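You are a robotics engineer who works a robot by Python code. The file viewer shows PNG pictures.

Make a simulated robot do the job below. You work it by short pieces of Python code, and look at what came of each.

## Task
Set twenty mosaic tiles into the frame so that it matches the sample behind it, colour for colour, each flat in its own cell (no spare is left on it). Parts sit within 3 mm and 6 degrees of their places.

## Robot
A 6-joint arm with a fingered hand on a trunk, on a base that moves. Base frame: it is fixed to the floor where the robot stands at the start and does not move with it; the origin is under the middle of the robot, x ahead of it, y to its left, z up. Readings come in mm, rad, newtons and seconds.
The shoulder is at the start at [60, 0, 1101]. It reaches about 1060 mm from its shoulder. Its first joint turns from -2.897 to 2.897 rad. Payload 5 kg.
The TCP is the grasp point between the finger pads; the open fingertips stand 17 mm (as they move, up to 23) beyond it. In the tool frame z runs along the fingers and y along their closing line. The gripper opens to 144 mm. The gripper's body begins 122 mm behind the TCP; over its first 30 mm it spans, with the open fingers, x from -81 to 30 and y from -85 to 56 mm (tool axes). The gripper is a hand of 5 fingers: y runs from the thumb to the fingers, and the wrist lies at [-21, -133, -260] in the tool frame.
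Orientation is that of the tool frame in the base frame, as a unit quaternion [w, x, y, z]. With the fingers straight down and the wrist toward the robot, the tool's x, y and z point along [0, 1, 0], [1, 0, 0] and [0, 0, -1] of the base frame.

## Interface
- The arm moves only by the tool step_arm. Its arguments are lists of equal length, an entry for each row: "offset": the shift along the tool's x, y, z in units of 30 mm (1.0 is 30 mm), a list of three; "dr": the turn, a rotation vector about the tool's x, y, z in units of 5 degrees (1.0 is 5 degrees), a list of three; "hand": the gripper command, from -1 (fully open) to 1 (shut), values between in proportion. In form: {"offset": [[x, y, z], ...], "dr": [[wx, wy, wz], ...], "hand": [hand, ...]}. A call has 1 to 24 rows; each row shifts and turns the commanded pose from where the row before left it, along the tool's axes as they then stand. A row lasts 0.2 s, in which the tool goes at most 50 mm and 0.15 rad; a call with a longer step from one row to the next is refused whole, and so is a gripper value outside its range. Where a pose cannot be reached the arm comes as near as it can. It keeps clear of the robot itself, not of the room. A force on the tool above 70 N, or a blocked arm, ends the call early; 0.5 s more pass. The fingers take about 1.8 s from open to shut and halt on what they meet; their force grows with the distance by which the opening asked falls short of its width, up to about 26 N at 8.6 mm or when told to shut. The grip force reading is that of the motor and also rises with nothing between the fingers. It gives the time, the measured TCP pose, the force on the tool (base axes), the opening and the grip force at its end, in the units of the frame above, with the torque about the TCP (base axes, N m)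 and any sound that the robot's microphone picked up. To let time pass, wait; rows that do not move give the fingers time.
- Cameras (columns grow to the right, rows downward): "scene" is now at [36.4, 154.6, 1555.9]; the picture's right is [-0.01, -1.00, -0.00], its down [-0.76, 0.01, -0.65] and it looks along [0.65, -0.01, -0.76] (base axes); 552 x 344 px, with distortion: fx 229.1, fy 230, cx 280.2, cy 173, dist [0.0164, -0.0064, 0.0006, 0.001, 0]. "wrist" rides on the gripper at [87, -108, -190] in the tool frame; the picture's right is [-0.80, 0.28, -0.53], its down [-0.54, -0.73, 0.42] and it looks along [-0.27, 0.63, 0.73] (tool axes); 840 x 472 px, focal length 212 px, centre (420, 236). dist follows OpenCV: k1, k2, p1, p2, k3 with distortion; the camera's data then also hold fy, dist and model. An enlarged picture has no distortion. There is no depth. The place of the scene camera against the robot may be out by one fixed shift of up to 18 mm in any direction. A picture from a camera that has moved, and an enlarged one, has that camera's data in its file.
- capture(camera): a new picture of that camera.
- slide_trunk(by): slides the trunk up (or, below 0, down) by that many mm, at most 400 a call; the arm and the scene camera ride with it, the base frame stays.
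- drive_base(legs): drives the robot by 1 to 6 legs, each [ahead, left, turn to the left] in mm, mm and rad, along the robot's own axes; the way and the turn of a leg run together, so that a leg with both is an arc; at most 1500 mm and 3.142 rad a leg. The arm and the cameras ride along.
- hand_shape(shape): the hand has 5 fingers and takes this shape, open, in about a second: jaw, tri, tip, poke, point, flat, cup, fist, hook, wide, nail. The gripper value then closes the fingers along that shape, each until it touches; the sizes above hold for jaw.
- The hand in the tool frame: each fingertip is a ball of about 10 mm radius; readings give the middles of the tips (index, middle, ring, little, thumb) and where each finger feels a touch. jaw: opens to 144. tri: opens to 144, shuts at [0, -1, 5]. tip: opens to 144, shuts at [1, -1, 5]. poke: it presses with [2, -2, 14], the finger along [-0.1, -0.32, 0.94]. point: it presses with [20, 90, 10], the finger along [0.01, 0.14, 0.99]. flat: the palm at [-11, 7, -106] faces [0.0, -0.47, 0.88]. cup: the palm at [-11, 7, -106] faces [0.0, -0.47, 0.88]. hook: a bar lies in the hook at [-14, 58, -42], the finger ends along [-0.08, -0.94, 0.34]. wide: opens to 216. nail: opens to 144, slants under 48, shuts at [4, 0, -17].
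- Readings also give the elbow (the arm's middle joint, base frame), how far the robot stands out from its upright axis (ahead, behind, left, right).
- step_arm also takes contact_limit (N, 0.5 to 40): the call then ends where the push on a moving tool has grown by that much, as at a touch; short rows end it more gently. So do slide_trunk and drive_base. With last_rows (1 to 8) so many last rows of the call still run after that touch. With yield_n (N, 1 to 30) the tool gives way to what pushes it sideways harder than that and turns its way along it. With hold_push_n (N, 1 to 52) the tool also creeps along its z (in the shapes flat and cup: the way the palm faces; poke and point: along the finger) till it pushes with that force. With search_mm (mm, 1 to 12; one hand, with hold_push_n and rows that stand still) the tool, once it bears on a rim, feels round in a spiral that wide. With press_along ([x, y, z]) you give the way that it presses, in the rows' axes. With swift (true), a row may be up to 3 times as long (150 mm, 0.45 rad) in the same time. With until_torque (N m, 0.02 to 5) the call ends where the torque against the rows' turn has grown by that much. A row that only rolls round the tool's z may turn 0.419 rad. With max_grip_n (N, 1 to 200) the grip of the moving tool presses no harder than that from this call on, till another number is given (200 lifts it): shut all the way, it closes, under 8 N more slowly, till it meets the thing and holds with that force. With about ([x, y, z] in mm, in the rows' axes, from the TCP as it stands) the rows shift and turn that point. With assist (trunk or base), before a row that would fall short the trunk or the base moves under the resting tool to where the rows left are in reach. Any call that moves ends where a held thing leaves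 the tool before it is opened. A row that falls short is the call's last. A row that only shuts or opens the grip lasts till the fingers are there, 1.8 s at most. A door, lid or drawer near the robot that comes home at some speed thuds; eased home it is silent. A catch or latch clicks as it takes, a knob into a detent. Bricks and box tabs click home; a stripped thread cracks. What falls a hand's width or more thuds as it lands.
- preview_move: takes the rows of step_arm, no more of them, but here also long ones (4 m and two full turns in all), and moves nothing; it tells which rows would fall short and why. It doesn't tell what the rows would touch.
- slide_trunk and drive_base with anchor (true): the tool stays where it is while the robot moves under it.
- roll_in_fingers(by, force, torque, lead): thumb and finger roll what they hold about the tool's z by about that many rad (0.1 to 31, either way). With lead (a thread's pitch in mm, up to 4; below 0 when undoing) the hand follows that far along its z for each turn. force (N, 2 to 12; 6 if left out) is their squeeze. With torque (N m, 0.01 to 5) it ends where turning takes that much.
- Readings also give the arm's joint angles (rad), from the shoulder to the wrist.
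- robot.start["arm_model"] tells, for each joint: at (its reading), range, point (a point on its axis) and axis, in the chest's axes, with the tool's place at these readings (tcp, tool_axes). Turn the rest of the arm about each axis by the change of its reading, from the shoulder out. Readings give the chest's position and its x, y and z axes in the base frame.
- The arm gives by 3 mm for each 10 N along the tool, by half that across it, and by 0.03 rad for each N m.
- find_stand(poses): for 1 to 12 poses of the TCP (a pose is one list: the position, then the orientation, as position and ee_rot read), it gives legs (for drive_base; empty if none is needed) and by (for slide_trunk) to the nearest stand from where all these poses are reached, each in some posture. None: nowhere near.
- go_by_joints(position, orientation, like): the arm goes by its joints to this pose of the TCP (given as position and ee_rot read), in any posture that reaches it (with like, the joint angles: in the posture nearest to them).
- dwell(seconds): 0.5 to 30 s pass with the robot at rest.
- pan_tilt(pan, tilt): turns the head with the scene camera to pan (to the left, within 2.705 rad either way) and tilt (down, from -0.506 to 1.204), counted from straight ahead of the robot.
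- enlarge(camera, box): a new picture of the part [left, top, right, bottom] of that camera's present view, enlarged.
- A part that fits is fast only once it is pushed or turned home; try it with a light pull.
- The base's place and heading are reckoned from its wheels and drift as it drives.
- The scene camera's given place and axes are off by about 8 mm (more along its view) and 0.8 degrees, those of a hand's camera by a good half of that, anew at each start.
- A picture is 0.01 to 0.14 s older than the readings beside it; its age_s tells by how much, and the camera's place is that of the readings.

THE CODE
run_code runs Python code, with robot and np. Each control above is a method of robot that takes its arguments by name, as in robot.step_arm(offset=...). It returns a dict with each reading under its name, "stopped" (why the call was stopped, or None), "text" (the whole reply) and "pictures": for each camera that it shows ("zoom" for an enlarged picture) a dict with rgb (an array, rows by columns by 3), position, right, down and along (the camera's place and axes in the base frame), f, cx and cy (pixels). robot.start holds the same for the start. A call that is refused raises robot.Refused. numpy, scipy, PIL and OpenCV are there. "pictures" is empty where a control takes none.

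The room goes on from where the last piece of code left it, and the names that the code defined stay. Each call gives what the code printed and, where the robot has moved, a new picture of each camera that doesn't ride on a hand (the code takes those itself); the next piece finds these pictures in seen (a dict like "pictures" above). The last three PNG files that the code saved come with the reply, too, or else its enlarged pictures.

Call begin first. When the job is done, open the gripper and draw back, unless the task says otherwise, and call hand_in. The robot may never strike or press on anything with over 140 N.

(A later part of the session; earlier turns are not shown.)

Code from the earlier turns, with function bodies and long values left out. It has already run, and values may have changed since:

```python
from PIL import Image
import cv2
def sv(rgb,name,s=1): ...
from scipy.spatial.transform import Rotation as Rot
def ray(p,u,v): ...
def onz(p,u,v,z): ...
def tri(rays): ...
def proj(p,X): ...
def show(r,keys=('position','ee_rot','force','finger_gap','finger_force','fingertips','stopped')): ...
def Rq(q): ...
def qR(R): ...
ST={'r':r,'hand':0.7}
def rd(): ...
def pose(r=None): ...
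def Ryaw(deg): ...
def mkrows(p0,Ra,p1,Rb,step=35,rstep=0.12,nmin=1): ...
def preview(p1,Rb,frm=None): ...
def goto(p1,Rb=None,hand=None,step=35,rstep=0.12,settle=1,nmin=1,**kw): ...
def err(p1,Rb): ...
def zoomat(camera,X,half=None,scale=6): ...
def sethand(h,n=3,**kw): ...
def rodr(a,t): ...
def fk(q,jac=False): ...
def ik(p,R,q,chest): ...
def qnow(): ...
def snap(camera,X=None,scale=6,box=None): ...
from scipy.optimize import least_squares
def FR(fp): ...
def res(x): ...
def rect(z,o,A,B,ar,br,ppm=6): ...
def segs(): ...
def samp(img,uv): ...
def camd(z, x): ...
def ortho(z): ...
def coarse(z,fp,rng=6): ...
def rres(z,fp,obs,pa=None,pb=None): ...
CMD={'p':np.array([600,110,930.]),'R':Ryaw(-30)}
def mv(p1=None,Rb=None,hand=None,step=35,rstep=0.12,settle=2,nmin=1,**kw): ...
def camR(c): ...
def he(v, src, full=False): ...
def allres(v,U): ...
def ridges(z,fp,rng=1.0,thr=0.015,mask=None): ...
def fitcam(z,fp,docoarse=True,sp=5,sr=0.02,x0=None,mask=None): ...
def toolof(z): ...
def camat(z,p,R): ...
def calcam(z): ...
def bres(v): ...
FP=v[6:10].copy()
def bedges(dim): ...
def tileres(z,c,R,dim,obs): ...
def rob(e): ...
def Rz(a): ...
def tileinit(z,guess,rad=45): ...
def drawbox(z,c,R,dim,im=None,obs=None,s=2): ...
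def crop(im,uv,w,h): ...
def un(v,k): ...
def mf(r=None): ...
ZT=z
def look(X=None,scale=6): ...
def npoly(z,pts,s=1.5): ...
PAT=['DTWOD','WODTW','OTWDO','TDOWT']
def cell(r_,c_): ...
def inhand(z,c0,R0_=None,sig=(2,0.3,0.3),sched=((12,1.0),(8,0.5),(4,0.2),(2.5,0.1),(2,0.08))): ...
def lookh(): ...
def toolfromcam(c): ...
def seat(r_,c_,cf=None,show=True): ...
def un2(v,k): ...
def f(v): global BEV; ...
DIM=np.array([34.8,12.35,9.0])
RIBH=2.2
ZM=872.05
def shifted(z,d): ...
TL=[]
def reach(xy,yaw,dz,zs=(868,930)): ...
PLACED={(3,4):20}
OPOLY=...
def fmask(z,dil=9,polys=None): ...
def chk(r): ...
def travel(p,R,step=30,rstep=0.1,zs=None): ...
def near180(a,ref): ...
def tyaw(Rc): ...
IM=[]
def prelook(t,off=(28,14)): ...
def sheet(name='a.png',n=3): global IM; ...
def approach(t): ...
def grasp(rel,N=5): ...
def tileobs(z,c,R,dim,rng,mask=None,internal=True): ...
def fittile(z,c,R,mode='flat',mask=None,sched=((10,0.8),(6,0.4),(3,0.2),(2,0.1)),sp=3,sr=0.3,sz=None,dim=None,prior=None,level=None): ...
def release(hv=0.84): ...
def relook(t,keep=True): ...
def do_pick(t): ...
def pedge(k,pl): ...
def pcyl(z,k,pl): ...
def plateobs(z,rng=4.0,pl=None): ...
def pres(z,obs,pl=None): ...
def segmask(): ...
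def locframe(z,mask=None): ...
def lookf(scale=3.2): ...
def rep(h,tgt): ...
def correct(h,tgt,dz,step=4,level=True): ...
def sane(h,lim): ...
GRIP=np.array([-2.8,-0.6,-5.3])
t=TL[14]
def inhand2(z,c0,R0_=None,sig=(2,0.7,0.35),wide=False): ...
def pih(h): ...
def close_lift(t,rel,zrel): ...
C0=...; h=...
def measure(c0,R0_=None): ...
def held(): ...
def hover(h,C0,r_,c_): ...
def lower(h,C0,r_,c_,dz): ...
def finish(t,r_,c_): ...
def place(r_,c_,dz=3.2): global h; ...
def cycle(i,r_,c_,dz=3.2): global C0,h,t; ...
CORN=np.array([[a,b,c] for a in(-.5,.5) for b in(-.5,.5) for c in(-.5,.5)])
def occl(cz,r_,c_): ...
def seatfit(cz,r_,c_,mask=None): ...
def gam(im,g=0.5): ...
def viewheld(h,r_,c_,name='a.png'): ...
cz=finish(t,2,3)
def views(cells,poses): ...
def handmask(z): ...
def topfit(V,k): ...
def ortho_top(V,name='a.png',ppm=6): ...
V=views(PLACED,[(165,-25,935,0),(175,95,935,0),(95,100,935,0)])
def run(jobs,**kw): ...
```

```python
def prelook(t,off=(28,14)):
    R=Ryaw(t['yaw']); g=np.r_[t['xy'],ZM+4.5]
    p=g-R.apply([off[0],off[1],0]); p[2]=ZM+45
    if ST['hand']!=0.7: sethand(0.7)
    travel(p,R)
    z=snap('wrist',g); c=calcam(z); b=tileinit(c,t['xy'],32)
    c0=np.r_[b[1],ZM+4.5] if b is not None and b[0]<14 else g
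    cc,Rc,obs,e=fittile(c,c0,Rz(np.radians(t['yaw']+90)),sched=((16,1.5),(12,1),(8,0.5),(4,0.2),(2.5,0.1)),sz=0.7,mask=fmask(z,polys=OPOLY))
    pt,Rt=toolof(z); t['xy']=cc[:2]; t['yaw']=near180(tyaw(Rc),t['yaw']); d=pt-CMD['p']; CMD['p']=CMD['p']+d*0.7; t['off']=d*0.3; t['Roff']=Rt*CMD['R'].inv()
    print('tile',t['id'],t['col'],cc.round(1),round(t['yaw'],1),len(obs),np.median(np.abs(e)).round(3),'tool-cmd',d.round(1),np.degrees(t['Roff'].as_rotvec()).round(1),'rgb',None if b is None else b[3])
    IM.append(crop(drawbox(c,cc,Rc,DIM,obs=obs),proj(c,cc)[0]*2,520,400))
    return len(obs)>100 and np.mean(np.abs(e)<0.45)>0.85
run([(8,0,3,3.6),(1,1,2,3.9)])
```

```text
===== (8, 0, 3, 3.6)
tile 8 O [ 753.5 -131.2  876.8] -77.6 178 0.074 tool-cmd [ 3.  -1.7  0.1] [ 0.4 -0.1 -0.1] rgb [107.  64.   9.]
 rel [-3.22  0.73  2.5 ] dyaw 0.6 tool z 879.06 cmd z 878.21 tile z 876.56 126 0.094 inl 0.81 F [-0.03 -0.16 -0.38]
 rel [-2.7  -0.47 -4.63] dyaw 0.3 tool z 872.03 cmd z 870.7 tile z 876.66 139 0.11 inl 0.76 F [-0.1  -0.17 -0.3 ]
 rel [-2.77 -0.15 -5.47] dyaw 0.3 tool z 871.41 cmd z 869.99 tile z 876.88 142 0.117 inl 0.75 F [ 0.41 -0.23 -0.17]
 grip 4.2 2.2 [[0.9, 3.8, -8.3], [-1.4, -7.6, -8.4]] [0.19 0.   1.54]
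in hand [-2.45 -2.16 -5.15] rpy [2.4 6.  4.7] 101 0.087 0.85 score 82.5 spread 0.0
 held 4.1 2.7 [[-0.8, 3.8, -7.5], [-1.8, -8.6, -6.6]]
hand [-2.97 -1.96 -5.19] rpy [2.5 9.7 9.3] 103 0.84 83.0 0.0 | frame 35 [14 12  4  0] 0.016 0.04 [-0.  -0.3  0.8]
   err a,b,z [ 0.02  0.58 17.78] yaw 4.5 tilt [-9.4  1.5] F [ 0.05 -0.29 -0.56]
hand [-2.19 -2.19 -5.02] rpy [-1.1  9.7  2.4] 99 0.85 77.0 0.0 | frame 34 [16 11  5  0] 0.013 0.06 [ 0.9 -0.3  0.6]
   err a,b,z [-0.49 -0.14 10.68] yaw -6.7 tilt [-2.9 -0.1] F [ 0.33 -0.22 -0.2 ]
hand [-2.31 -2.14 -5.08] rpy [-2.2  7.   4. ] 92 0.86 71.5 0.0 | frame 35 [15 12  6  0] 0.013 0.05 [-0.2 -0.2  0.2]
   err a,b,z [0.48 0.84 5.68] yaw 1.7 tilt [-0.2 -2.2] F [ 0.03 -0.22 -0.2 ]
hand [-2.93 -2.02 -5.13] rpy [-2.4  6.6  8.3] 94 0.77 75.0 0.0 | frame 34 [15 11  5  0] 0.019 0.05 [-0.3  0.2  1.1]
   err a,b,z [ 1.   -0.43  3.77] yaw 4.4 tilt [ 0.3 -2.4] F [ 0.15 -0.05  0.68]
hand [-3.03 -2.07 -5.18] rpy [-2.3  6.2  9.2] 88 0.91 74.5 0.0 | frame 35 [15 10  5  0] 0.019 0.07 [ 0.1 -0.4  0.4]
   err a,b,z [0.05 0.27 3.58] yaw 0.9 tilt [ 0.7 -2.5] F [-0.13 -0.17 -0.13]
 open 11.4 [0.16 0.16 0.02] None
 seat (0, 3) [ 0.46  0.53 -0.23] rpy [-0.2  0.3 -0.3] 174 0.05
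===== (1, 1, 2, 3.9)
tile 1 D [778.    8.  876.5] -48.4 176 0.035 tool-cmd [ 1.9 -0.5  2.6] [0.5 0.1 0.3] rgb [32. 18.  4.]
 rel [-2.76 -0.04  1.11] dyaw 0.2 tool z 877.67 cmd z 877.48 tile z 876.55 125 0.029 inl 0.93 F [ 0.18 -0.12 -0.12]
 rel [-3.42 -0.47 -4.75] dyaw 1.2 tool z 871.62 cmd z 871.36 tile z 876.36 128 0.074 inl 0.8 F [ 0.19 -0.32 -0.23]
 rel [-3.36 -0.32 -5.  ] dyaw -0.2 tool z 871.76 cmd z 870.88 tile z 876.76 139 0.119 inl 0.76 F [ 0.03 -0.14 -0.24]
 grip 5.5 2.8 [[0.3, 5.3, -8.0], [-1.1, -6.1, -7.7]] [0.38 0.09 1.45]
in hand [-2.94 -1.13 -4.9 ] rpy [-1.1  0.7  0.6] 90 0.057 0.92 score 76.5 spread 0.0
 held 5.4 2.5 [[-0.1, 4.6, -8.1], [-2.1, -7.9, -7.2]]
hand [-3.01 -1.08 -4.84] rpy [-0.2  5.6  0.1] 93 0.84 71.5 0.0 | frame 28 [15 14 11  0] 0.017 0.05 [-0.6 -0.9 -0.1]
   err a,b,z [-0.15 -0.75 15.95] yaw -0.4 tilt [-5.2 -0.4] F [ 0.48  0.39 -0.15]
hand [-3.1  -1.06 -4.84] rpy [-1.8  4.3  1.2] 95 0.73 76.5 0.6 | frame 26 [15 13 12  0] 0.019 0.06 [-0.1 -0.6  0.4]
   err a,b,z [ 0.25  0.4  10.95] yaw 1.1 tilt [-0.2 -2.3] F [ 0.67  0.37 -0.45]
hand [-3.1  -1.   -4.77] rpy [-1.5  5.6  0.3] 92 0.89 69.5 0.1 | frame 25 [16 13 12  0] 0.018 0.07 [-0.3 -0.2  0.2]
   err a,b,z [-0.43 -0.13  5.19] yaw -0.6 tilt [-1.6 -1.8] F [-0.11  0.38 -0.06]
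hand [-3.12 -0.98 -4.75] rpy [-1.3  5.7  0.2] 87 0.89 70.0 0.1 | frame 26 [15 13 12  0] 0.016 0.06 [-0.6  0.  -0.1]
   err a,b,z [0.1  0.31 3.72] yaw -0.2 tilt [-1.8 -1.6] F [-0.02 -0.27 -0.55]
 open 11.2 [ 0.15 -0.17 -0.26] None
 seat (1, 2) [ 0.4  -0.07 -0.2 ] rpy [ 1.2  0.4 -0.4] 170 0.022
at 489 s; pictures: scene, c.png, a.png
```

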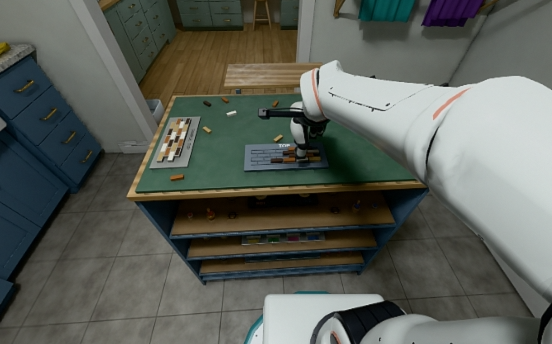

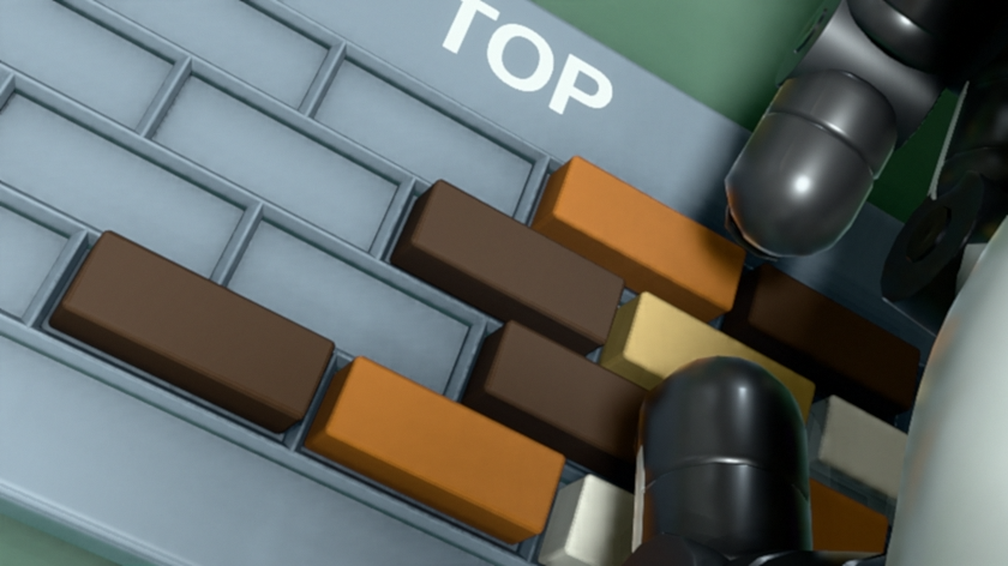

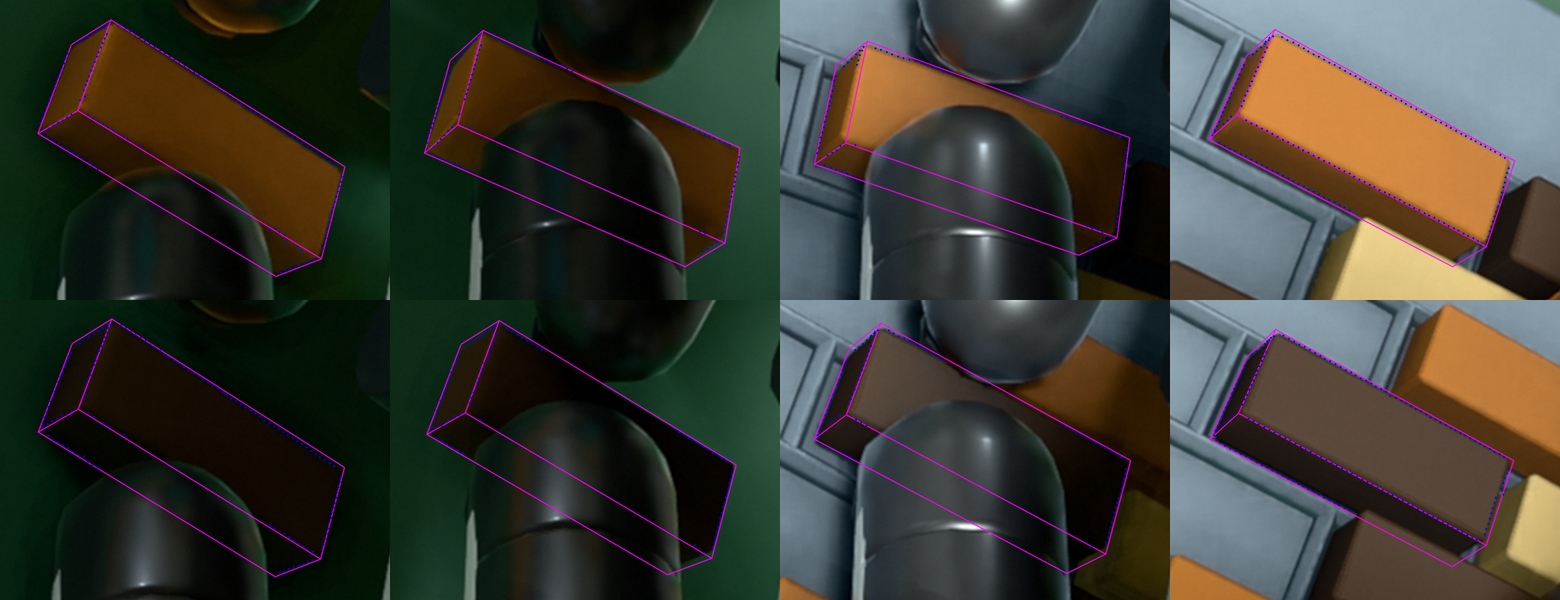

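```python
run([(12,2,2,4.3),(17,0,2,3.6)])
```

```text
===== (12, 2, 2, 4.3)
tile 12 W [762.  324.7 876.8] 28.0 181 0.025 tool-cmd [-1.3  0.6  3.4] [ 0.4 -0.2  0.3] rgb [255. 255. 252.]
 rel [-2.8  -0.78  0.58] dyaw 0.4 tool z 877.22 cmd z 877.23 tile z 876.65 121 0.031 inl 0.93 F [-0.09  0.04  0.03]
 rel [-3.08 -0.09 -4.01] dyaw 0.7 tool z 872.58 cmd z 871.61 tile z 876.6 139 0.086 inl 0.8 F [ 0.   -0.13  0.11]
 rel [-2.82 -0.16 -5.82] dyaw 0.2 tool z 870.67 cmd z 870.31 tile z 876.49 147 0.082 inl 0.74 F [0.16 0.12 0.19]
 grip 5.7 2.4 [[0.9, 4.8, -9.6], [0.2, -8.0, -8.9]] [0.34 0.42 2.33]
in hand [-2.83 -2.23 -5.65] rpy [-2.7  6.7  3.6] 102 0.033 0.86 score 81.5 spread 0.0
 held 5.1 2.0 [[-0.5, 4.4, -6.7], [-1.4, -7.0, -8.0]]
hand [-2.83 -2.19 -5.71] rpy [-2.3  7.4  3.7] 102 0.89 83.0 0.0 | frame 21 [14 12 12  0] 0.022 0.07 [-0.4  0.6  0. ]
   err a,b,z [ 0.01 -1.81 13.77] yaw 0.3 tilt [-7.1 -2.5] F [ 0.44 -0.25 -0.07]
hand [-3.   -2.08 -5.66] rpy [-3.2  4.8  5.5] 96 0.84 81.0 0.0 | frame 22 [15 12 12  0] 0.019 0.08 [ 0.1 -0.   0.3]
   err a,b,z [ 0.59  1.84 10.59] yaw 1.8 tilt [ 0.4 -3.6] F [-0.16  0.11  0.04]
hand [-2.94 -2.1  -5.63] rpy [-3.5  6.8  4.3] 99 0.91 82.5 0.2 | frame 21 [14 12 12  0] 0.026 0.05 [-0.2  0.  -0.2]
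   err a,b,z [-0.3   0.39  5.81] yaw -1.2 tilt [-1.8 -3.8] F [-0.06 -0.12  0.04]
hand [-2.96 -2.03 -5.63] rpy [-4.1  6.5  4.7] 99 0.86 82.5 0.0 | frame 21 [14 12 12  0] 0.018 0.1 [-0.8  0.4 -0.1]
   err a,b,z [0.39 0.43 4.87] yaw 0.1 tilt [-1.4 -4.4] F [-0.14 -0.09 -0.53]
 open 11.7 [ 0.16  0.09 -0.04] None
 seat (2, 2) [ 0.48  0.49 -0.13] rpy [ 0.5  1.  -0.2] 134 0.063
===== (17, 0, 2, 3.6)
tile 17 W [ 570.6 -247.3  876.4] 49.7 163 0.04 tool-cmd [ 0.8 -0.4 -4.5] [ 0.3 -0.1  0.2] rgb [245. 251. 237.]
 rel [-2.77 -0.34  3.  ] dyaw 1.0 tool z 879.66 cmd z 879.59 tile z 876.65 123 0.111 inl 0.87 F [ 0.13 -0.11 -0.25]
 rel [-3.39 -1.59 -5.04] dyaw 0.7 tool z 871.22 cmd z 871.54 tile z 876.27 133 0.129 inl 0.65 F [ 0.1  -0.16 -0.2 ]
 grip 4.5 2.7 [[-1.7, 3.8, -7.5], [-1.8, -8.2, -6.9]] [-0.35  0.1   1.43]
in hand [-3.34 -1.94 -5.01] rpy [-2.7  1.1  4.9] 101 0.069 0.8 score 78.5 spread 0.0
 held 4.0 2.1 [[-1.1, 4.1, -7.2], [-2.5, -7.9, -7.2]]
hand [-3.36 -2.11 -5.02] rpy [-1.9  2.2  5.2] 99 0.76 69.5 0.0 | frame 27 [12 10 12  2] 0.022 0.06 [-0.5 -0.4  0.6]
   err a,b,z [-1.08 -1.95 17.59] yaw 0.8 tilt [-2. -2.] F [ 0.08 -0.24 -0.14]
hand [-3.34 -2.11 -5.05] rpy [-1.8  2.3  5.2] 97 0.76 71.0 0.0 | frame 27 [12  9 12  2] 0.013 0.05 [ 0.2 -0.4  0.5]
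   err a,b,z [ 0.62 -0.5  10.34] yaw -0.1 tilt [-2.1 -1.9] F [-0.1  -0.2  -0.46]
hand [-3.35 -2.07 -5.03] rpy [-2.2  2.2  5.2] 97 0.79 73.5 0.0 | frame 27 [12  8 12  0] 0.021 0.07 [-0.3  0.4  0.2]
   err a,b,z [0.46 0.28 6.17] yaw -0.1 tilt [-2.  -2.3] F [ 0.31  0.45 -0.11]
hand [-3.37 -2.04 -4.96] rpy [-2.7  0.2  5.7] 97 0.86 73.0 0.0 | frame 26 [12  8 12  0] 0.013 0.05 [0.4 0.2 0.9]
   err a,b,z [0.11 0.31 3.28] yaw 0.5 tilt [-0.  -2.7] F [-0.41 -0.29  0.02]
 open 10.7 [-0.06  0.13  0.01] None
 seat (0, 2) [-0.16  0.28  0.07] rpy [-0.1  0.2 -0.3] 177 0.022
at 548 s; pictures: scene, c.png, a.png
```

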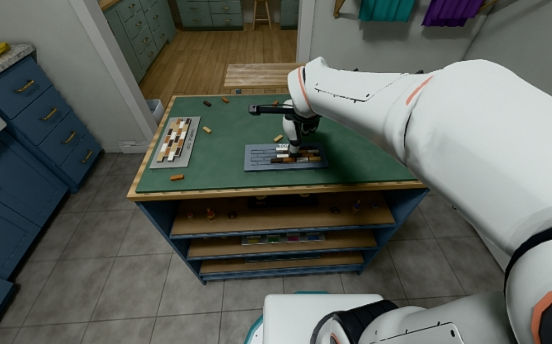

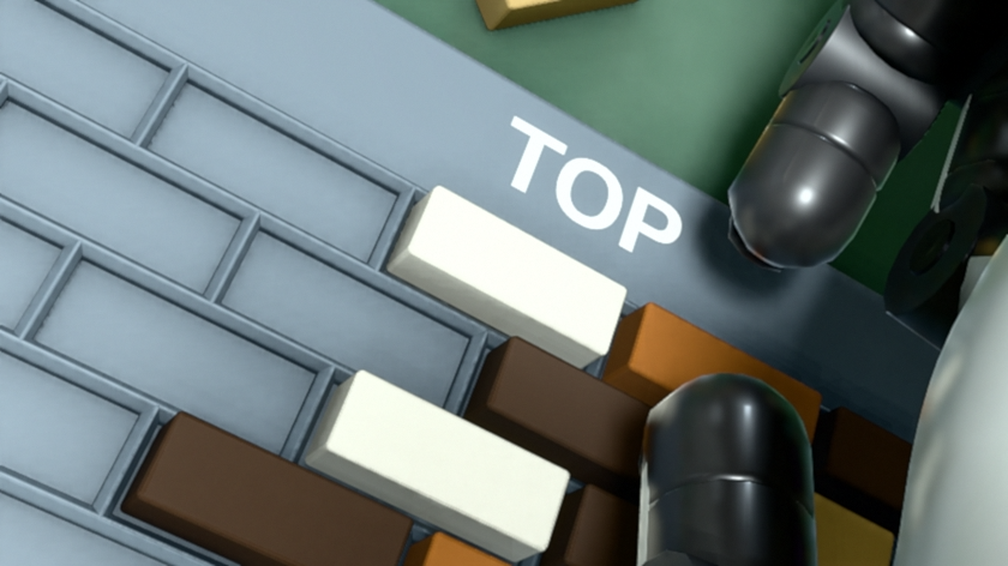

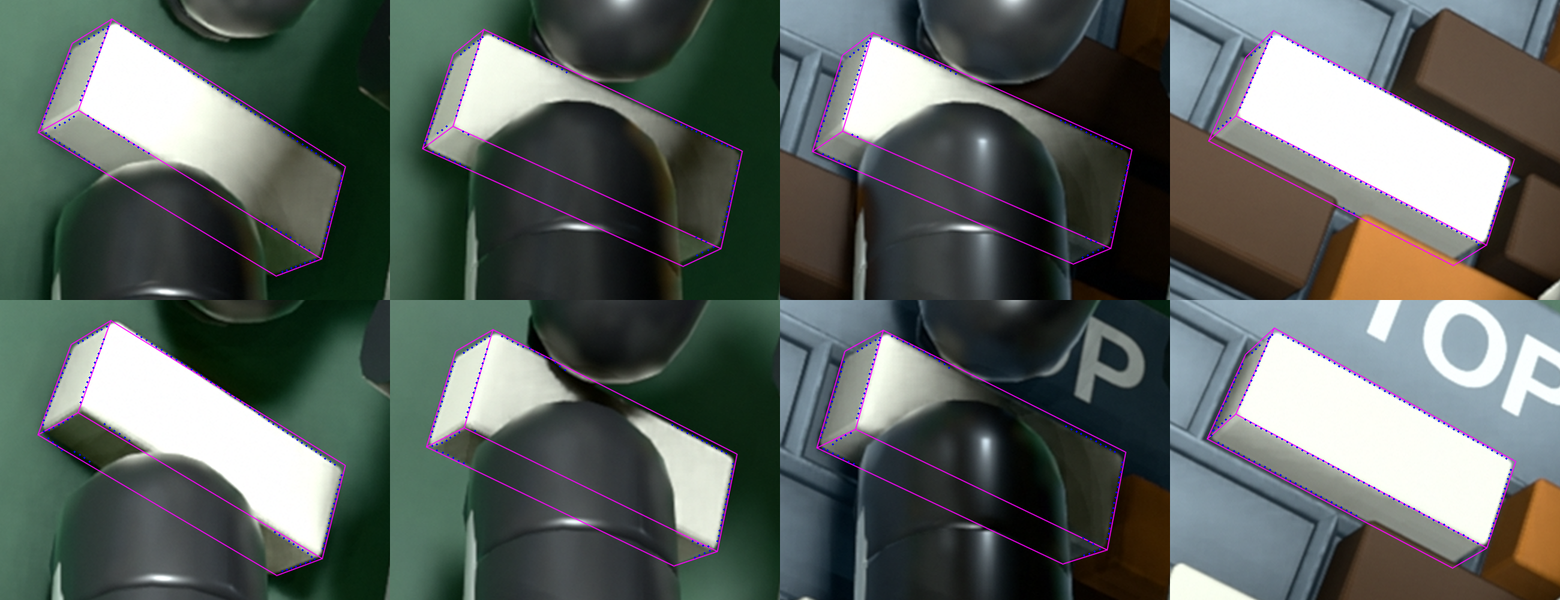

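```python
_pl=prelook
def prelook(t,off=(28,14)):
    ok=_pl(t,off); v=t['Roff'].as_rotvec(); CMD['R']=Rot.from_rotvec(v*0.6)*CMD['R']; t['Roff']=Rot.from_rotvec(v*0.2); return ok
run([(10,1,1,3.9),(18,2,1,3.9)])
```

```text
===== (10, 1, 1, 3.9)
tile 10 O [452.4 437.4 875.5] 13.3 177 0.046 tool-cmd [-2.4 -2.1  1.4] [ 0.3 -0.   0.4] rgb [163. 104.  41.]
 rel [-4.47 -0.35  4.27] dyaw 0.9 tool z 881.17 cmd z 877.83 tile z 876.89 119 0.101 inl 0.9 F [-0.2  -0.01 -0.25]
 rel [-2.57 -1.05 -6.21] dyaw 0.1 tool z 870.24 cmd z 868.38 tile z 876.45 133 0.084 inl 0.83 F [ 0.06 -0.03  0.02]
 rel [-2.67 -0.38 -5.02] dyaw 0.1 tool z 871.58 cmd z 869.33 tile z 876.59 129 0.079 inl 0.89 F [-0.24 -0.08 -0.11]
 grip 5.9 2.5 [[-0.7, 5.3, -8.2], [-2.0, -6.8, -6.8]] [-0.37  0.09  0.31]
in hand [-2.3  -1.22 -5.02] rpy [0.  1.5 2.2] 95 0.062 0.97 score 83.0 spread 0.0
 held 5.9 2.3 [[-0.9, 4.8, -8.0], [-1.8, -7.2, -7.2]]
hand [-2.26 -1.3  -5.  ] rpy [0.1 2.3 1.7] 92 0.86 74.0 0.0 | frame 20 [10  3 12  0] 0.017 0.04 [ 0.2 -1.3  0.9]
   err a,b,z [-1.4  -0.7  17.25] yaw -0.3 tilt [-2.4 -0.2] F [-0.06  0.31 -0.2 ]
hand [-2.27 -1.3  -5.03] rpy [0.8 2.7 1.5] 89 0.9 72.0 0.0 | frame 20 [11  8 12  0] 0.015 0.05 [-0.1 -0.3  0.5]
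   err a,b,z [1.12 1.01 9.93] yaw -0.5 tilt [-2.8  0.5] F [ 0.32  0.11 -0.14]
hand [-2.32 -1.23 -5.02] rpy [1.1 2.9 1.5] 90 0.89 75.0 0.0 | frame 19 [11  8 12  0] 0.012 0.05 [ 0.5  0.4 -0.1]
   err a,b,z [-0.65 -0.51  6.84] yaw 0.0 tilt [-3.1  1.2] F [-0.01 -0.52 -0.28]
hand [-2.59 -1.25 -4.92] rpy [-0.6  2.5  1.8] 94 0.84 79.0 0.0 | frame 18 [11  8 12  0] 0.021 0.06 [-0.1 -0.1  0.4]
   err a,b,z [ 0.59 -0.78  2.77] yaw 0.4 tilt [-2.6 -0.4] F [ 0.09 -0.24  0.22]
hand [-2.32 -1.22 -5.01] rpy [0.3 3.1 1.3] 90 0.94 73.5 0.0 | frame 18 [10  8 12  0] 0.01 0.05 [ 0.4 -0.2 -0.5]
   err a,b,z [-1.3  -0.27  4.22] yaw -0.2 tilt [-3.3  0.5] F [-0.11  0.   -0.21]
hand [-2.5  -1.15 -4.9 ] rpy [0.3 2.5 1.4] 100 0.81 72.0 0.0 | frame 20 [11  8 12  0] 0.013 0.06 [ 0.8 -0.  -0.4]
   err a,b,z [0.91 0.3  3.45] yaw -0.1 tilt [-2.7  0.6] F [-0.3   0.01  0.1 ]
hand [-2.45 -1.19 -4.94] rpy [1.1 3.  1.4] 94 0.82 73.5 0.0 | frame 20 [11  8 12  0] 0.02 0.05 [0.4 0.  0.7]
   err a,b,z [ 0.21 -0.16  4.56] yaw -0.1 tilt [-3.2  1.3] F [-0.52  0.15 -0.43]
 open 11.7 [ 0.01 -0.1   0.02] None
 seat (1, 1) [ 0.53  0.01 -0.32] rpy [-0.1  0.3  0.1] 173 0.033
===== (18, 2, 1, 3.9)
tile 18 T [664.4 397.  877. ] -41.8 176 0.14 tool-cmd [-1.9  0.6  2.9] [-0.   0.   0.1] rgb [124. 105.  53.]
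 rel [-3.78 -0.39  0.62] dyaw 0.2 tool z 877.17 cmd z 877.37 tile z 876.56 127 0.114 inl 0.74 F [ 0.07  0.43 -0.01]
 rel [-3.34 -0.56 -4.84] dyaw 0.3 tool z 871.74 cmd z 871.76 tile z 876.59 137 0.129 inl 0.72 F [-0.04  0.03  0.07]
 rel [-2.91 -0.69 -5.12] dyaw 0.2 tool z 871.53 cmd z 871.29 tile z 876.66 140 0.132 inl 0.69 F [-0.44 -0.13 -0.02]
 grip 4.5 2.3 [[0.8, 4.8, -8.5], [-1.0, -7.1, -7.1]] [-0.11 -0.1   1.18]
in hand [-2.97 -1.38 -5.05] rpy [1.8 0.5 3.8] 92 0.075 0.84 score 77.0 spread 0.0
 held 4.2 2.3 [[-1.3, 5.2, -7.2], [-1.4, -6.7, -6.6]]
hand [-3.03 -1.22 -5.16] rpy [1.3 5.1 3.3] 96 0.89 75.0 0.0 | frame 15 [10  9 12  1] 0.04 0.12 [-0.1 -0.   1.1]
   err a,b,z [-0.42  0.3  15.15] yaw -0.6 tilt [-5.1  1.4] F [ 0.07  0.07 -0.45]
hand [-3.   -1.12 -5.05] rpy [0.8 4.  4.3] 97 0.81 76.5 0.0 | frame 14 [ 9  9 12  0] 0.033 0.07 [0.7 0.4 0.4]
   err a,b,z [-0.31  0.05 11.19] yaw 1.3 tilt [-0.4  0.7] F [0.02 0.17 0.03]
hand [-3.08 -1.04 -5.03] rpy [0.2 4.3 4.2] 98 0.87 74.0 0.0 | frame 13 [ 9  9 12  0] 0.026 0.1 [0.  0.7 0.3]
   err a,b,z [0.35 0.24 4.84] yaw 0.1 tilt [-0.7  0. ] F [ 0.26  0.09 -0.13]
hand [-3.14 -1.06 -4.99] rpy [-0.4  4.2  4.1] 100 0.82 73.5 0.0 | frame 12 [ 9  8 12  0] 0.023 0.11 [-0.1 -0.1  0.2]
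   err a,b,z [-0.18 -0.75  3.83] yaw -0.1 tilt [-0.7 -0.4] F [ 0.02 -0.4  -0.29]
hand [-3.16 -1.03 -4.97] rpy [0.4 4.4 3.9] 102 0.83 74.0 0.0 | frame 14 [ 9  8 12  0] 0.022 0.09 [0.4 0.1 0.3]
   err a,b,z [ 0.56 -0.07  3.77] yaw -0.3 tilt [-0.9  0.4] F [ 0.3  -0.04 -0.35]
hand [-3.12 -1.01 -5.  ] rpy [-0.2  4.1  4.4] 97 0.87 75.0 0.0 | frame 12 [ 9  9 12  0] 0.019 0.11 [ 0.9 -0.1  0.5]
   err a,b,z [-0.15  0.37  4.23] yaw 0.1 tilt [-0.6 -0.2] F [-0.22  0.25 -0.19]
 open 11.6 [ 0.12 -0.29 -0.14] None
 seat (2, 1) [ 0.33  0.66 -0.49] rpy [-0.3  0.   0.3] 174 0.017
at 608 s; pictures: scene, c.png, a.png
```

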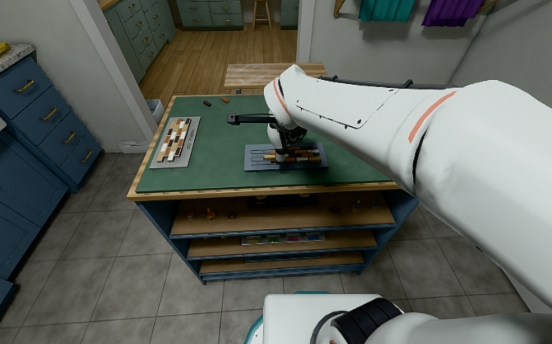

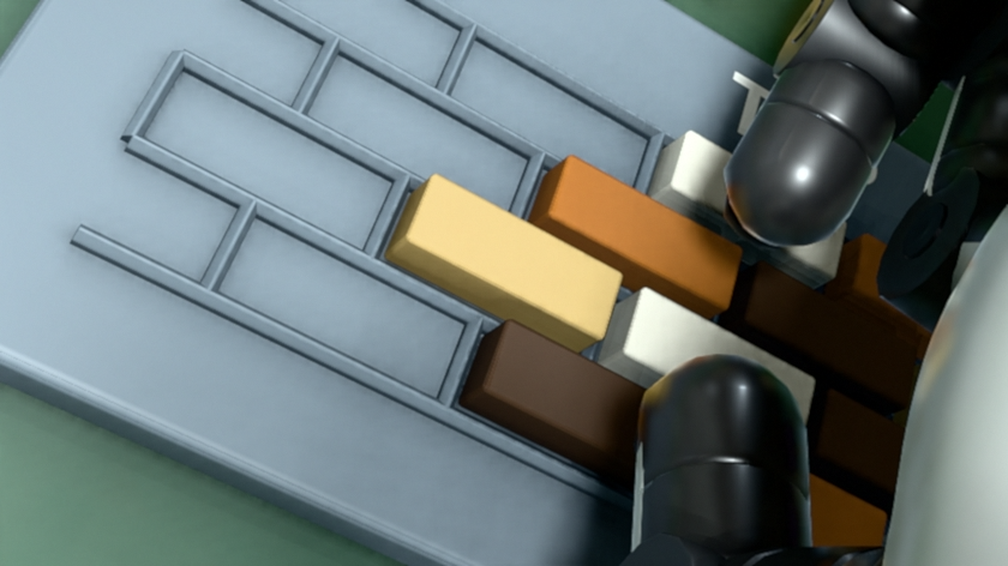

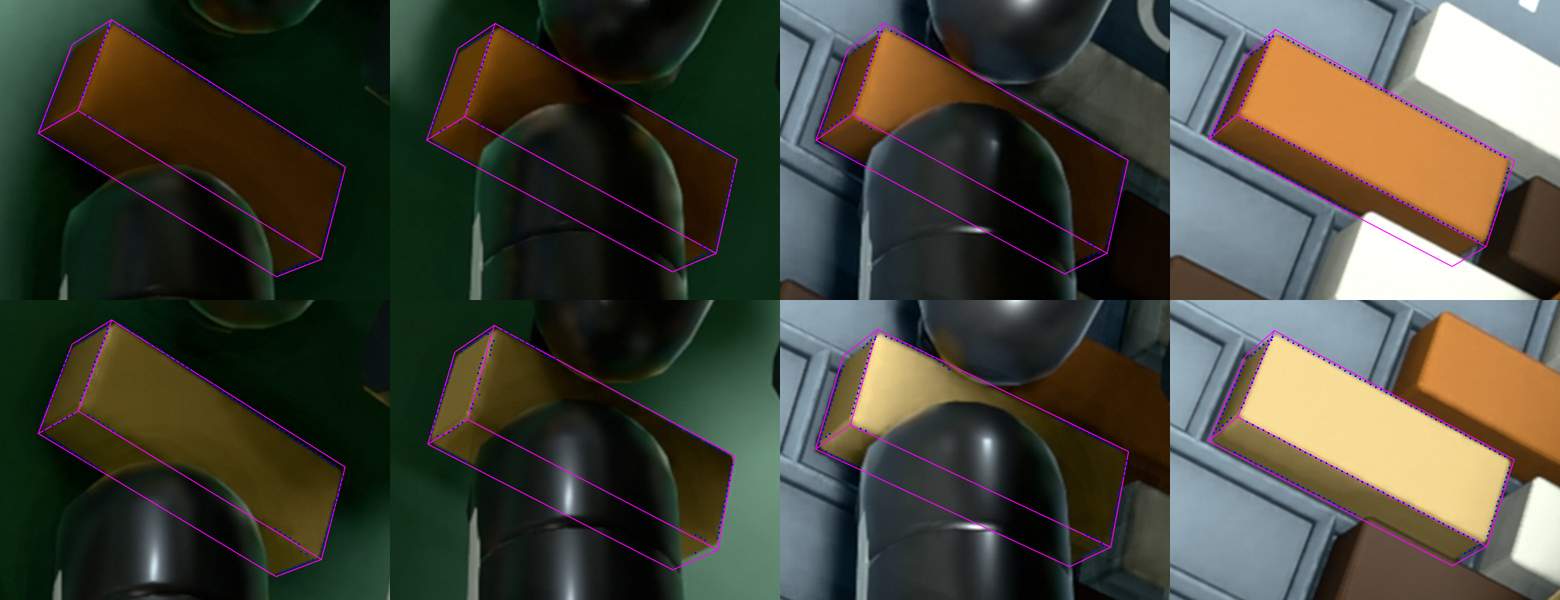

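```python
t=TL[21]
try:
    assert prelook(t); IM.pop()
    R=t['Roff'].inv()*Ryaw(t['yaw']); p=np.r_[t['xy'],ZM+4.5]-Ryaw(t['yaw']).apply(GRIP)-t['off']
    chk(mv(p+[0,0,22],R,step=15,settle=1)); chk(mv(p+[0,0,8],R,step=5,settle=3))
    rel,dy,pt,Rt=relook(t,False)
    d=Rt.apply([rel[0]-GRIP[0],rel[1]-0.0,0]); d[2]=-(rel[2]+2.8)
    chk(mv(CMD['p']+d,Rz(np.radians(dy))*CMD['R'],step=2,settle=3)); rel,dy,pt,Rt=relook(t)
    r=sethand(0.84); print(r['finger_gap'],r.get('touch'))
    for k in range(4):
        rel,dy,pt,Rt=relook(t,False); print(ST['r'].get('touch'))
        zrel=0.65*rel[2]+0.35*(pt[2]-(ZM+4.5))
        if zrel<-4.9 or mf()[2]>1.0: break
        d=Rt.apply([(rel[0]-GRIP[0])*0.7,(rel[1]+0.2)*0.7,0]); d[2]=-min(1.5,zrel+5.3)
        chk(mv(CMD['p']+d,step=1,settle=3))
    rel,dy,pt,Rt=relook(t)
except Exception as ex: print('HALT',repr(ex))
sheet()
```

```text
tile 21 T [621.2 150.7 876.1] 48.4 178 0.046 tool-cmd [ 0.9  0.8 -1.4] [ 0.4  0.  -0. ] rgb [251. 222. 150.]
 rel [-2.34  1.07  2.88] dyaw -0.4 tool z 879.26 cmd z 879.68 tile z 876.39 124 0.016 inl 0.94 F [ 0.03  0.   -0.12]
 rel [-3.21 -0.42 -1.84] dyaw 0.4 tool z 874.73 cmd z 874.0 tile z 876.59 131 0.045 inl 0.9 F [-0.24  0.13  0.2 ]
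12.4 None
 rel [-3.08 -0.48 -1.93] dyaw 0.3 tool z 874.79 cmd z 874.0 tile z 876.74 93 0.043 inl 0.91 F [-0.01 -0.05  0.02]
None
 rel [-2.84  0.06 -3.43] dyaw 0.3 tool z 873.28 cmd z 872.5 tile z 876.73 94 0.046 inl 0.9 F [-0.02 -0.27 -0.07]
None
 rel [-2.98 -0.3  -4.05] dyaw 0.4 tool z 872.53 cmd z 871.0 tile z 876.61 99 0.119 inl 0.8 F [-0.04  0.03  0.04]
None
 rel [-2.52 -0.81 -6.01] dyaw 0.2 tool z 870.41 cmd z 869.74 tile z 876.43 101 0.031 inl 0.9 F [ 0.56 -0.73  2.24]
[None, None, None, None, [4.5, -36.8, -13.4]]
 rel [-2.52 -0.81 -6.01] dyaw 0.2 tool z 870.41 cmd z 869.74 tile z 876.43 101 0.031 inl 0.9 F [ 0.56 -0.73  2.24]
at 621 s; pictures: scene, a.png
```

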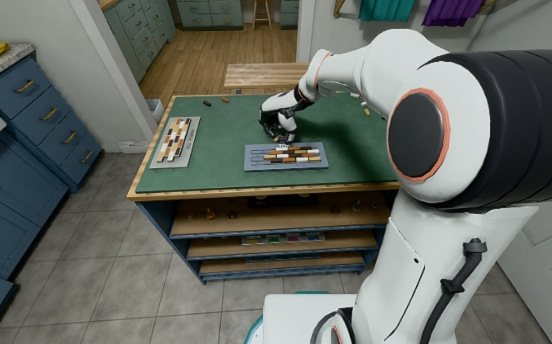

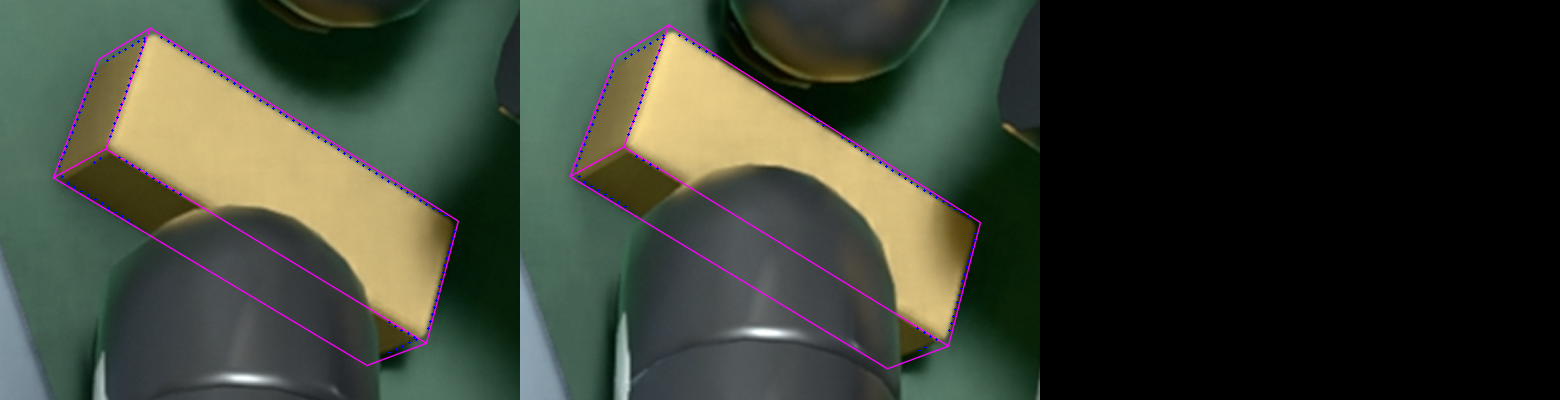

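```python
def finishrun(fn,r_,c_):
    try:
        cz=fn(); sv(cz['rgb'],'c.png',1.2)
    except Exception as ex:
        print('HALT',repr(ex))
        if 'aligned' in repr(ex) or 'measure' in repr(ex): viewheld(h,r_,c_,'b.png')
    if IM: sheet(n=3)
r=mv(CMD['p']+[0,0,0.9],settle=3); rel,dy,pt,Rt=relook(t,False)
def job():
    global h,C0
    h,C0=close_lift(t,rel,0.65*rel[2]+0.35*(pt[2]-(ZM+4.5))); return place(0,1,3.6)
finishrun(job,0,1)
```

```text
rel [-2.27 -0.42 -5.86] dyaw 0.1 tool z 870.58 cmd z 870.64 tile z 876.45 101 0.03 inl 0.91 F [ 0.82 -0.51  1.64]
 grip 5.6 2.5 [[2.3, 6.0, -9.5], [0.4, -6.4, -8.1]] [-0.13 -0.18  0.59]
in hand [-2.2  -0.41 -5.94] rpy [-2.8  1.3  3.6] 100 0.038 0.85 score 79.0 spread 0.0
 held 5.6 2.5 [[1.3, 6.3, -9.1], [-2.7, -6.0, -7.8]]
hand [-2.01 -0.74 -5.95] rpy [-0.8  2.5  3.4] 93 0.91 76.5 0.0 | frame 17 [ 8  6 12  0] 0.03 0.14 [ 0.3  0.1 -0.8]
   err a,b,z [-0.81 -1.55 16.82] yaw 0.2 tilt [-2.6 -1. ] F [ 0.13 -0.23 -0.11]
hand [-2.02 -0.71 -5.96] rpy [-0.7  2.8  3.3] 93 0.94 77.5 0.0 | frame 16 [ 8  6 12  0] 0.02 0.13 [-0.8  0.8 -0.6]
   err a,b,z [ 0.38  0.56 10.01] yaw -0.3 tilt [-2.9 -0.9] F [ 0.01  0.13 -0.06]
hand [-2.06 -0.59 -5.89] rpy [-1.1  2.4  3.8] 96 0.91 77.0 0.0 | frame 17 [ 8  5 12  0] 0.019 0.16 [ 0.1 -0.1  0.1]
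   err a,b,z [ 0.07 -0.32  5.67] yaw 0.2 tilt [-2.5 -1.2] F [-0.52  0.11 -0.21]
hand [-2.08 -0.61 -5.88] rpy [-1.7  1.5  4. ] 94 0.91 75.5 0.0 | frame 15 [ 8  5 12  0] 0.022 0.16 [ 0.1 -0.2  0.3]
   err a,b,z [0.46 0.39 3.73] yaw 0.4 tilt [-1.6 -1.8] F [0.07 0.12 0.01]
 open 11.3 [ 0.05 -0.05 -0.01] None
 seat (0, 1) [-0.98 -0.3   0.37] rpy [ 2.8 -1.6  1.2] 160 0.119
at 639 s; pictures: scene, c.png, a.png
```

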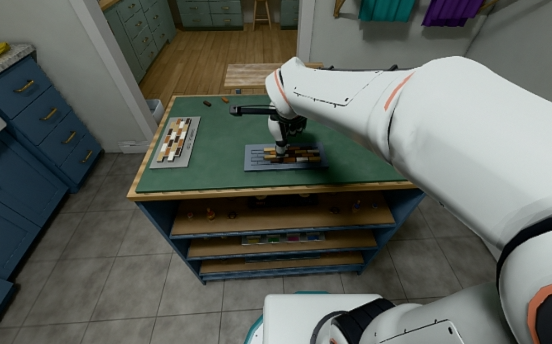

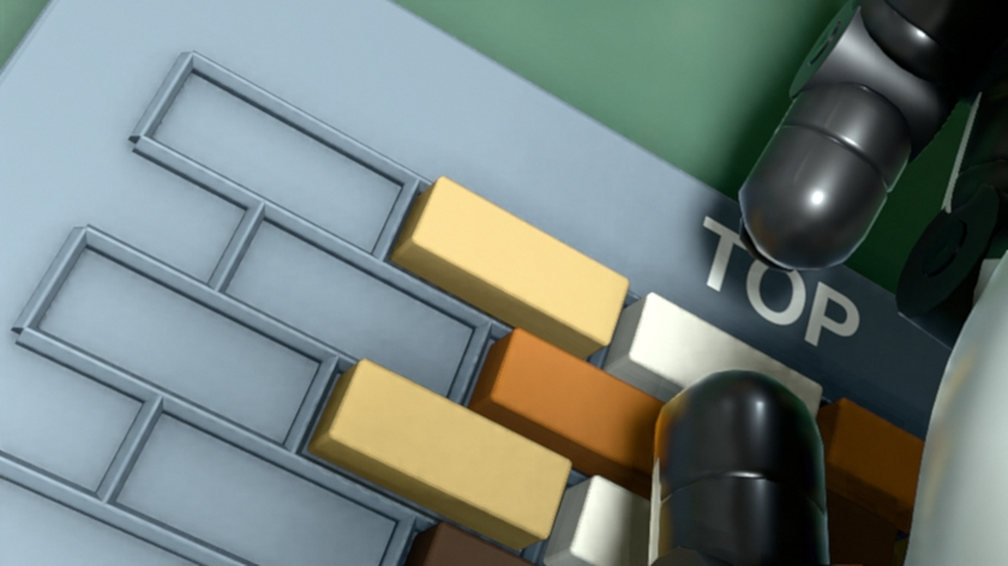

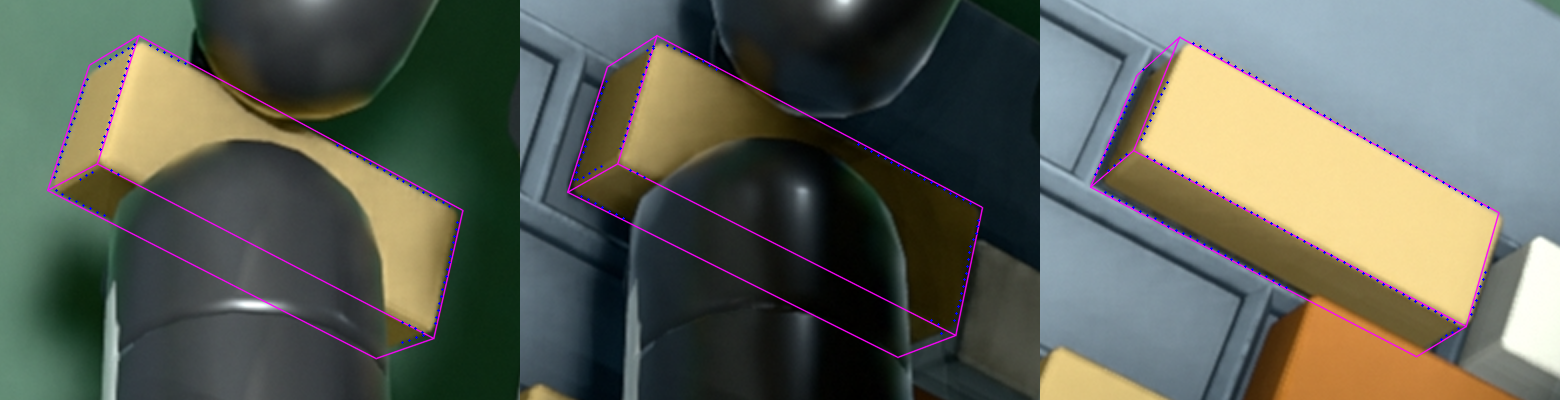

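```python
print(ST['r']['chest position'],ST['r']['trunk travel left (down, up)'])
def pv(i):
    t=TL[i]; R=Ryaw(t['yaw']); g=np.r_[t['xy'],ZM]; p=g-R.apply([28,14,0]); p[2]=935
    seq=[(np.r_[CMD['p'][:2],935],CMD['R']),(p,R),(p-[0,0,18],R),(g+[0,0,-3]-R.apply([-3,0,0]),R),(g+[0,0,50],R)]
    off=[];dr=[];cur=(CMD['p'],CMD['R'])
    for s_ in seq:
        a,b=mkrows(*cur,*s_,step=60,rstep=0.2); off+=a;dr+=b;cur=s_
    print(i,robot.preview_move(offset=off,dr=dr,hand=[0.7]*len(off))['text'].split('\n')[0])
for i in(22,16,15,4,7,6): pv(i)
run([(22,3,0,3.8)])
```

```text
[0.8, 1.2, 933.2] [-340.0, 250.0]
22 every row is in reach
16 would fall short: row 9 (row 9: the arm is stretched; short by 7.0 mm and 0.0 rad; another posture of the arm reaches the last pose; with assist the robot looks for a place from which the rows are in reach)
15 every row is in reach
4 would fall short: row 9 (row 9: the arm is stretched; short by 5.0 mm and 0.0 rad; another posture of the arm reaches the last pose; with assist the robot looks for a place from which the rows are in reach)
7 would fall short: row 8, 9, 10, 11 (row 8: the arm is stretched; short by 28.0 mm and 0.122 rad; the last pose is in reach with the trunk moved by 50.0 mm; with assist the robot looks for a place from which the rows are in reach)
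6 would fall short: row 6, 7, 8, 9, 10 (row 6: the arm is stretched; short by 5.0 mm and 0.017 rad; no clear posture reaches the last pose from here; it does with the base 141.0 mm ahead and 141.0 to the left; with assist the robot looks for a place from which the rows are in reach)
===== (22, 3, 0, 3.8)
tile 22 T [ 772.7 -183.9  876.9] -89.8 179 0.085 tool-cmd [ 2.5 -0.7  1.7] [-0.  -0.   0.3] rgb [135. 116.  63.]
 rel [-1.59 -0.98 -0.11] dyaw 1.1 tool z 876.51 cmd z 877.75 tile z 876.61 127 0.1 inl 0.78 F [-0.08 -0.03 -0.07]
 rel [-1.94 -0.66 -3.3 ] dyaw 0.2 tool z 873.5 cmd z 872.82 tile z 876.8 138 0.123 inl 0.72 F [-0.07  0.15  0.21]
 rel [-2.49 -0.84 -7.03] dyaw -0.2 tool z 869.29 cmd z 870.74 tile z 876.33 145 0.118 inl 0.77 F [ 0.33  0.15 -0.01]
 rel [-3.84 -0.34 -4.79] dyaw -0.3 tool z 871.94 cmd z 872.55 tile z 876.74 142 0.106 inl 0.7 F [0.14 0.09 0.48]
 rel [-1.73 -0.55 -6.19] dyaw 0.3 tool z 870.16 cmd z 871.97 tile z 876.35 145 0.116 inl 0.74 F [-0.42  0.08 -0.2 ]
 grip 5.0 2.4 [[0.4, 4.9, -7.4], [0.1, -7.3, -8.8]] [0.68 0.42 2.79]
in hand [-1.78 -1.75 -6.18] rpy [ 0.4  8.7 10.9] 90 0.074 0.7 score 66.0 spread 0.0
 held 3.4 2.3 [[-0.4, 5.8, -6.9], [-1.6, -7.0, -6.2]]
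hand [-1.23 -1.27 -6.17] rpy [ 3.3  6.1 10.7] 81 0.81 62.0 0.0 | frame 7 [ 7  5 12  2] 0.046 0.14 [ 0.2 -0.3  0. ]
   err a,b,z [-1.58 -0.49 15.21] yaw 3.9 tilt [-6.3  3. ] F [ 0.17  0.22 -0.35]
hand [-2.14 -1.94 -6.05] rpy [ 0.8 11.9  9.6] 88 0.73 56.0 0.0 | frame 7 [ 8  5 12  1] 0.011 0.18 [ 0.1 -0.8 -0. ]
   err a,b,z [ 1.94 -1.25 10.81] yaw -1.1 tilt [-7.5  0.8] F [-0.3  -0.15 -0.06]
hand [-1.14 -2.19 -5.96] rpy [-2.2  5.   5.1] 87 0.9 69.0 0.1 | frame 6 [ 8  5 12  0] 0.015 0.23 [-0.9 -0.4 -0.5]
   err a,b,z [-1.43  0.18  5.42] yaw -4.4 tilt [ 1.7 -1.6] F [ 0.   -0.22  0.17]
hand [-0.78 -2.83 -5.86] rpy [-0.8  1.9  4. ] 95 0.75 77.5 0.0 | frame 7 [ 7  5 12  0] 0.021 0.23 [ 0.9 -0.9  0.9]
   err a,b,z [-0.36 -0.74  4.46] yaw -1.2 tilt [ 5.2 -0.3] F [-0.23  0.36  1.22]
contact [[-1.6, 7.9, -8.6], None, None, None, [-3.7, -7.7, -6.6]]
 open 10.4 [-0.33 -0.07  1.55] [[-1.4, 8.0, -8.4], None, None, None, None]
 seat (3, 0) [0.49 0.   0.04] rpy [ 2.6  0.1 -1.1] 181 0.099
at 673 s; pictures: scene, c.png, a.png
```

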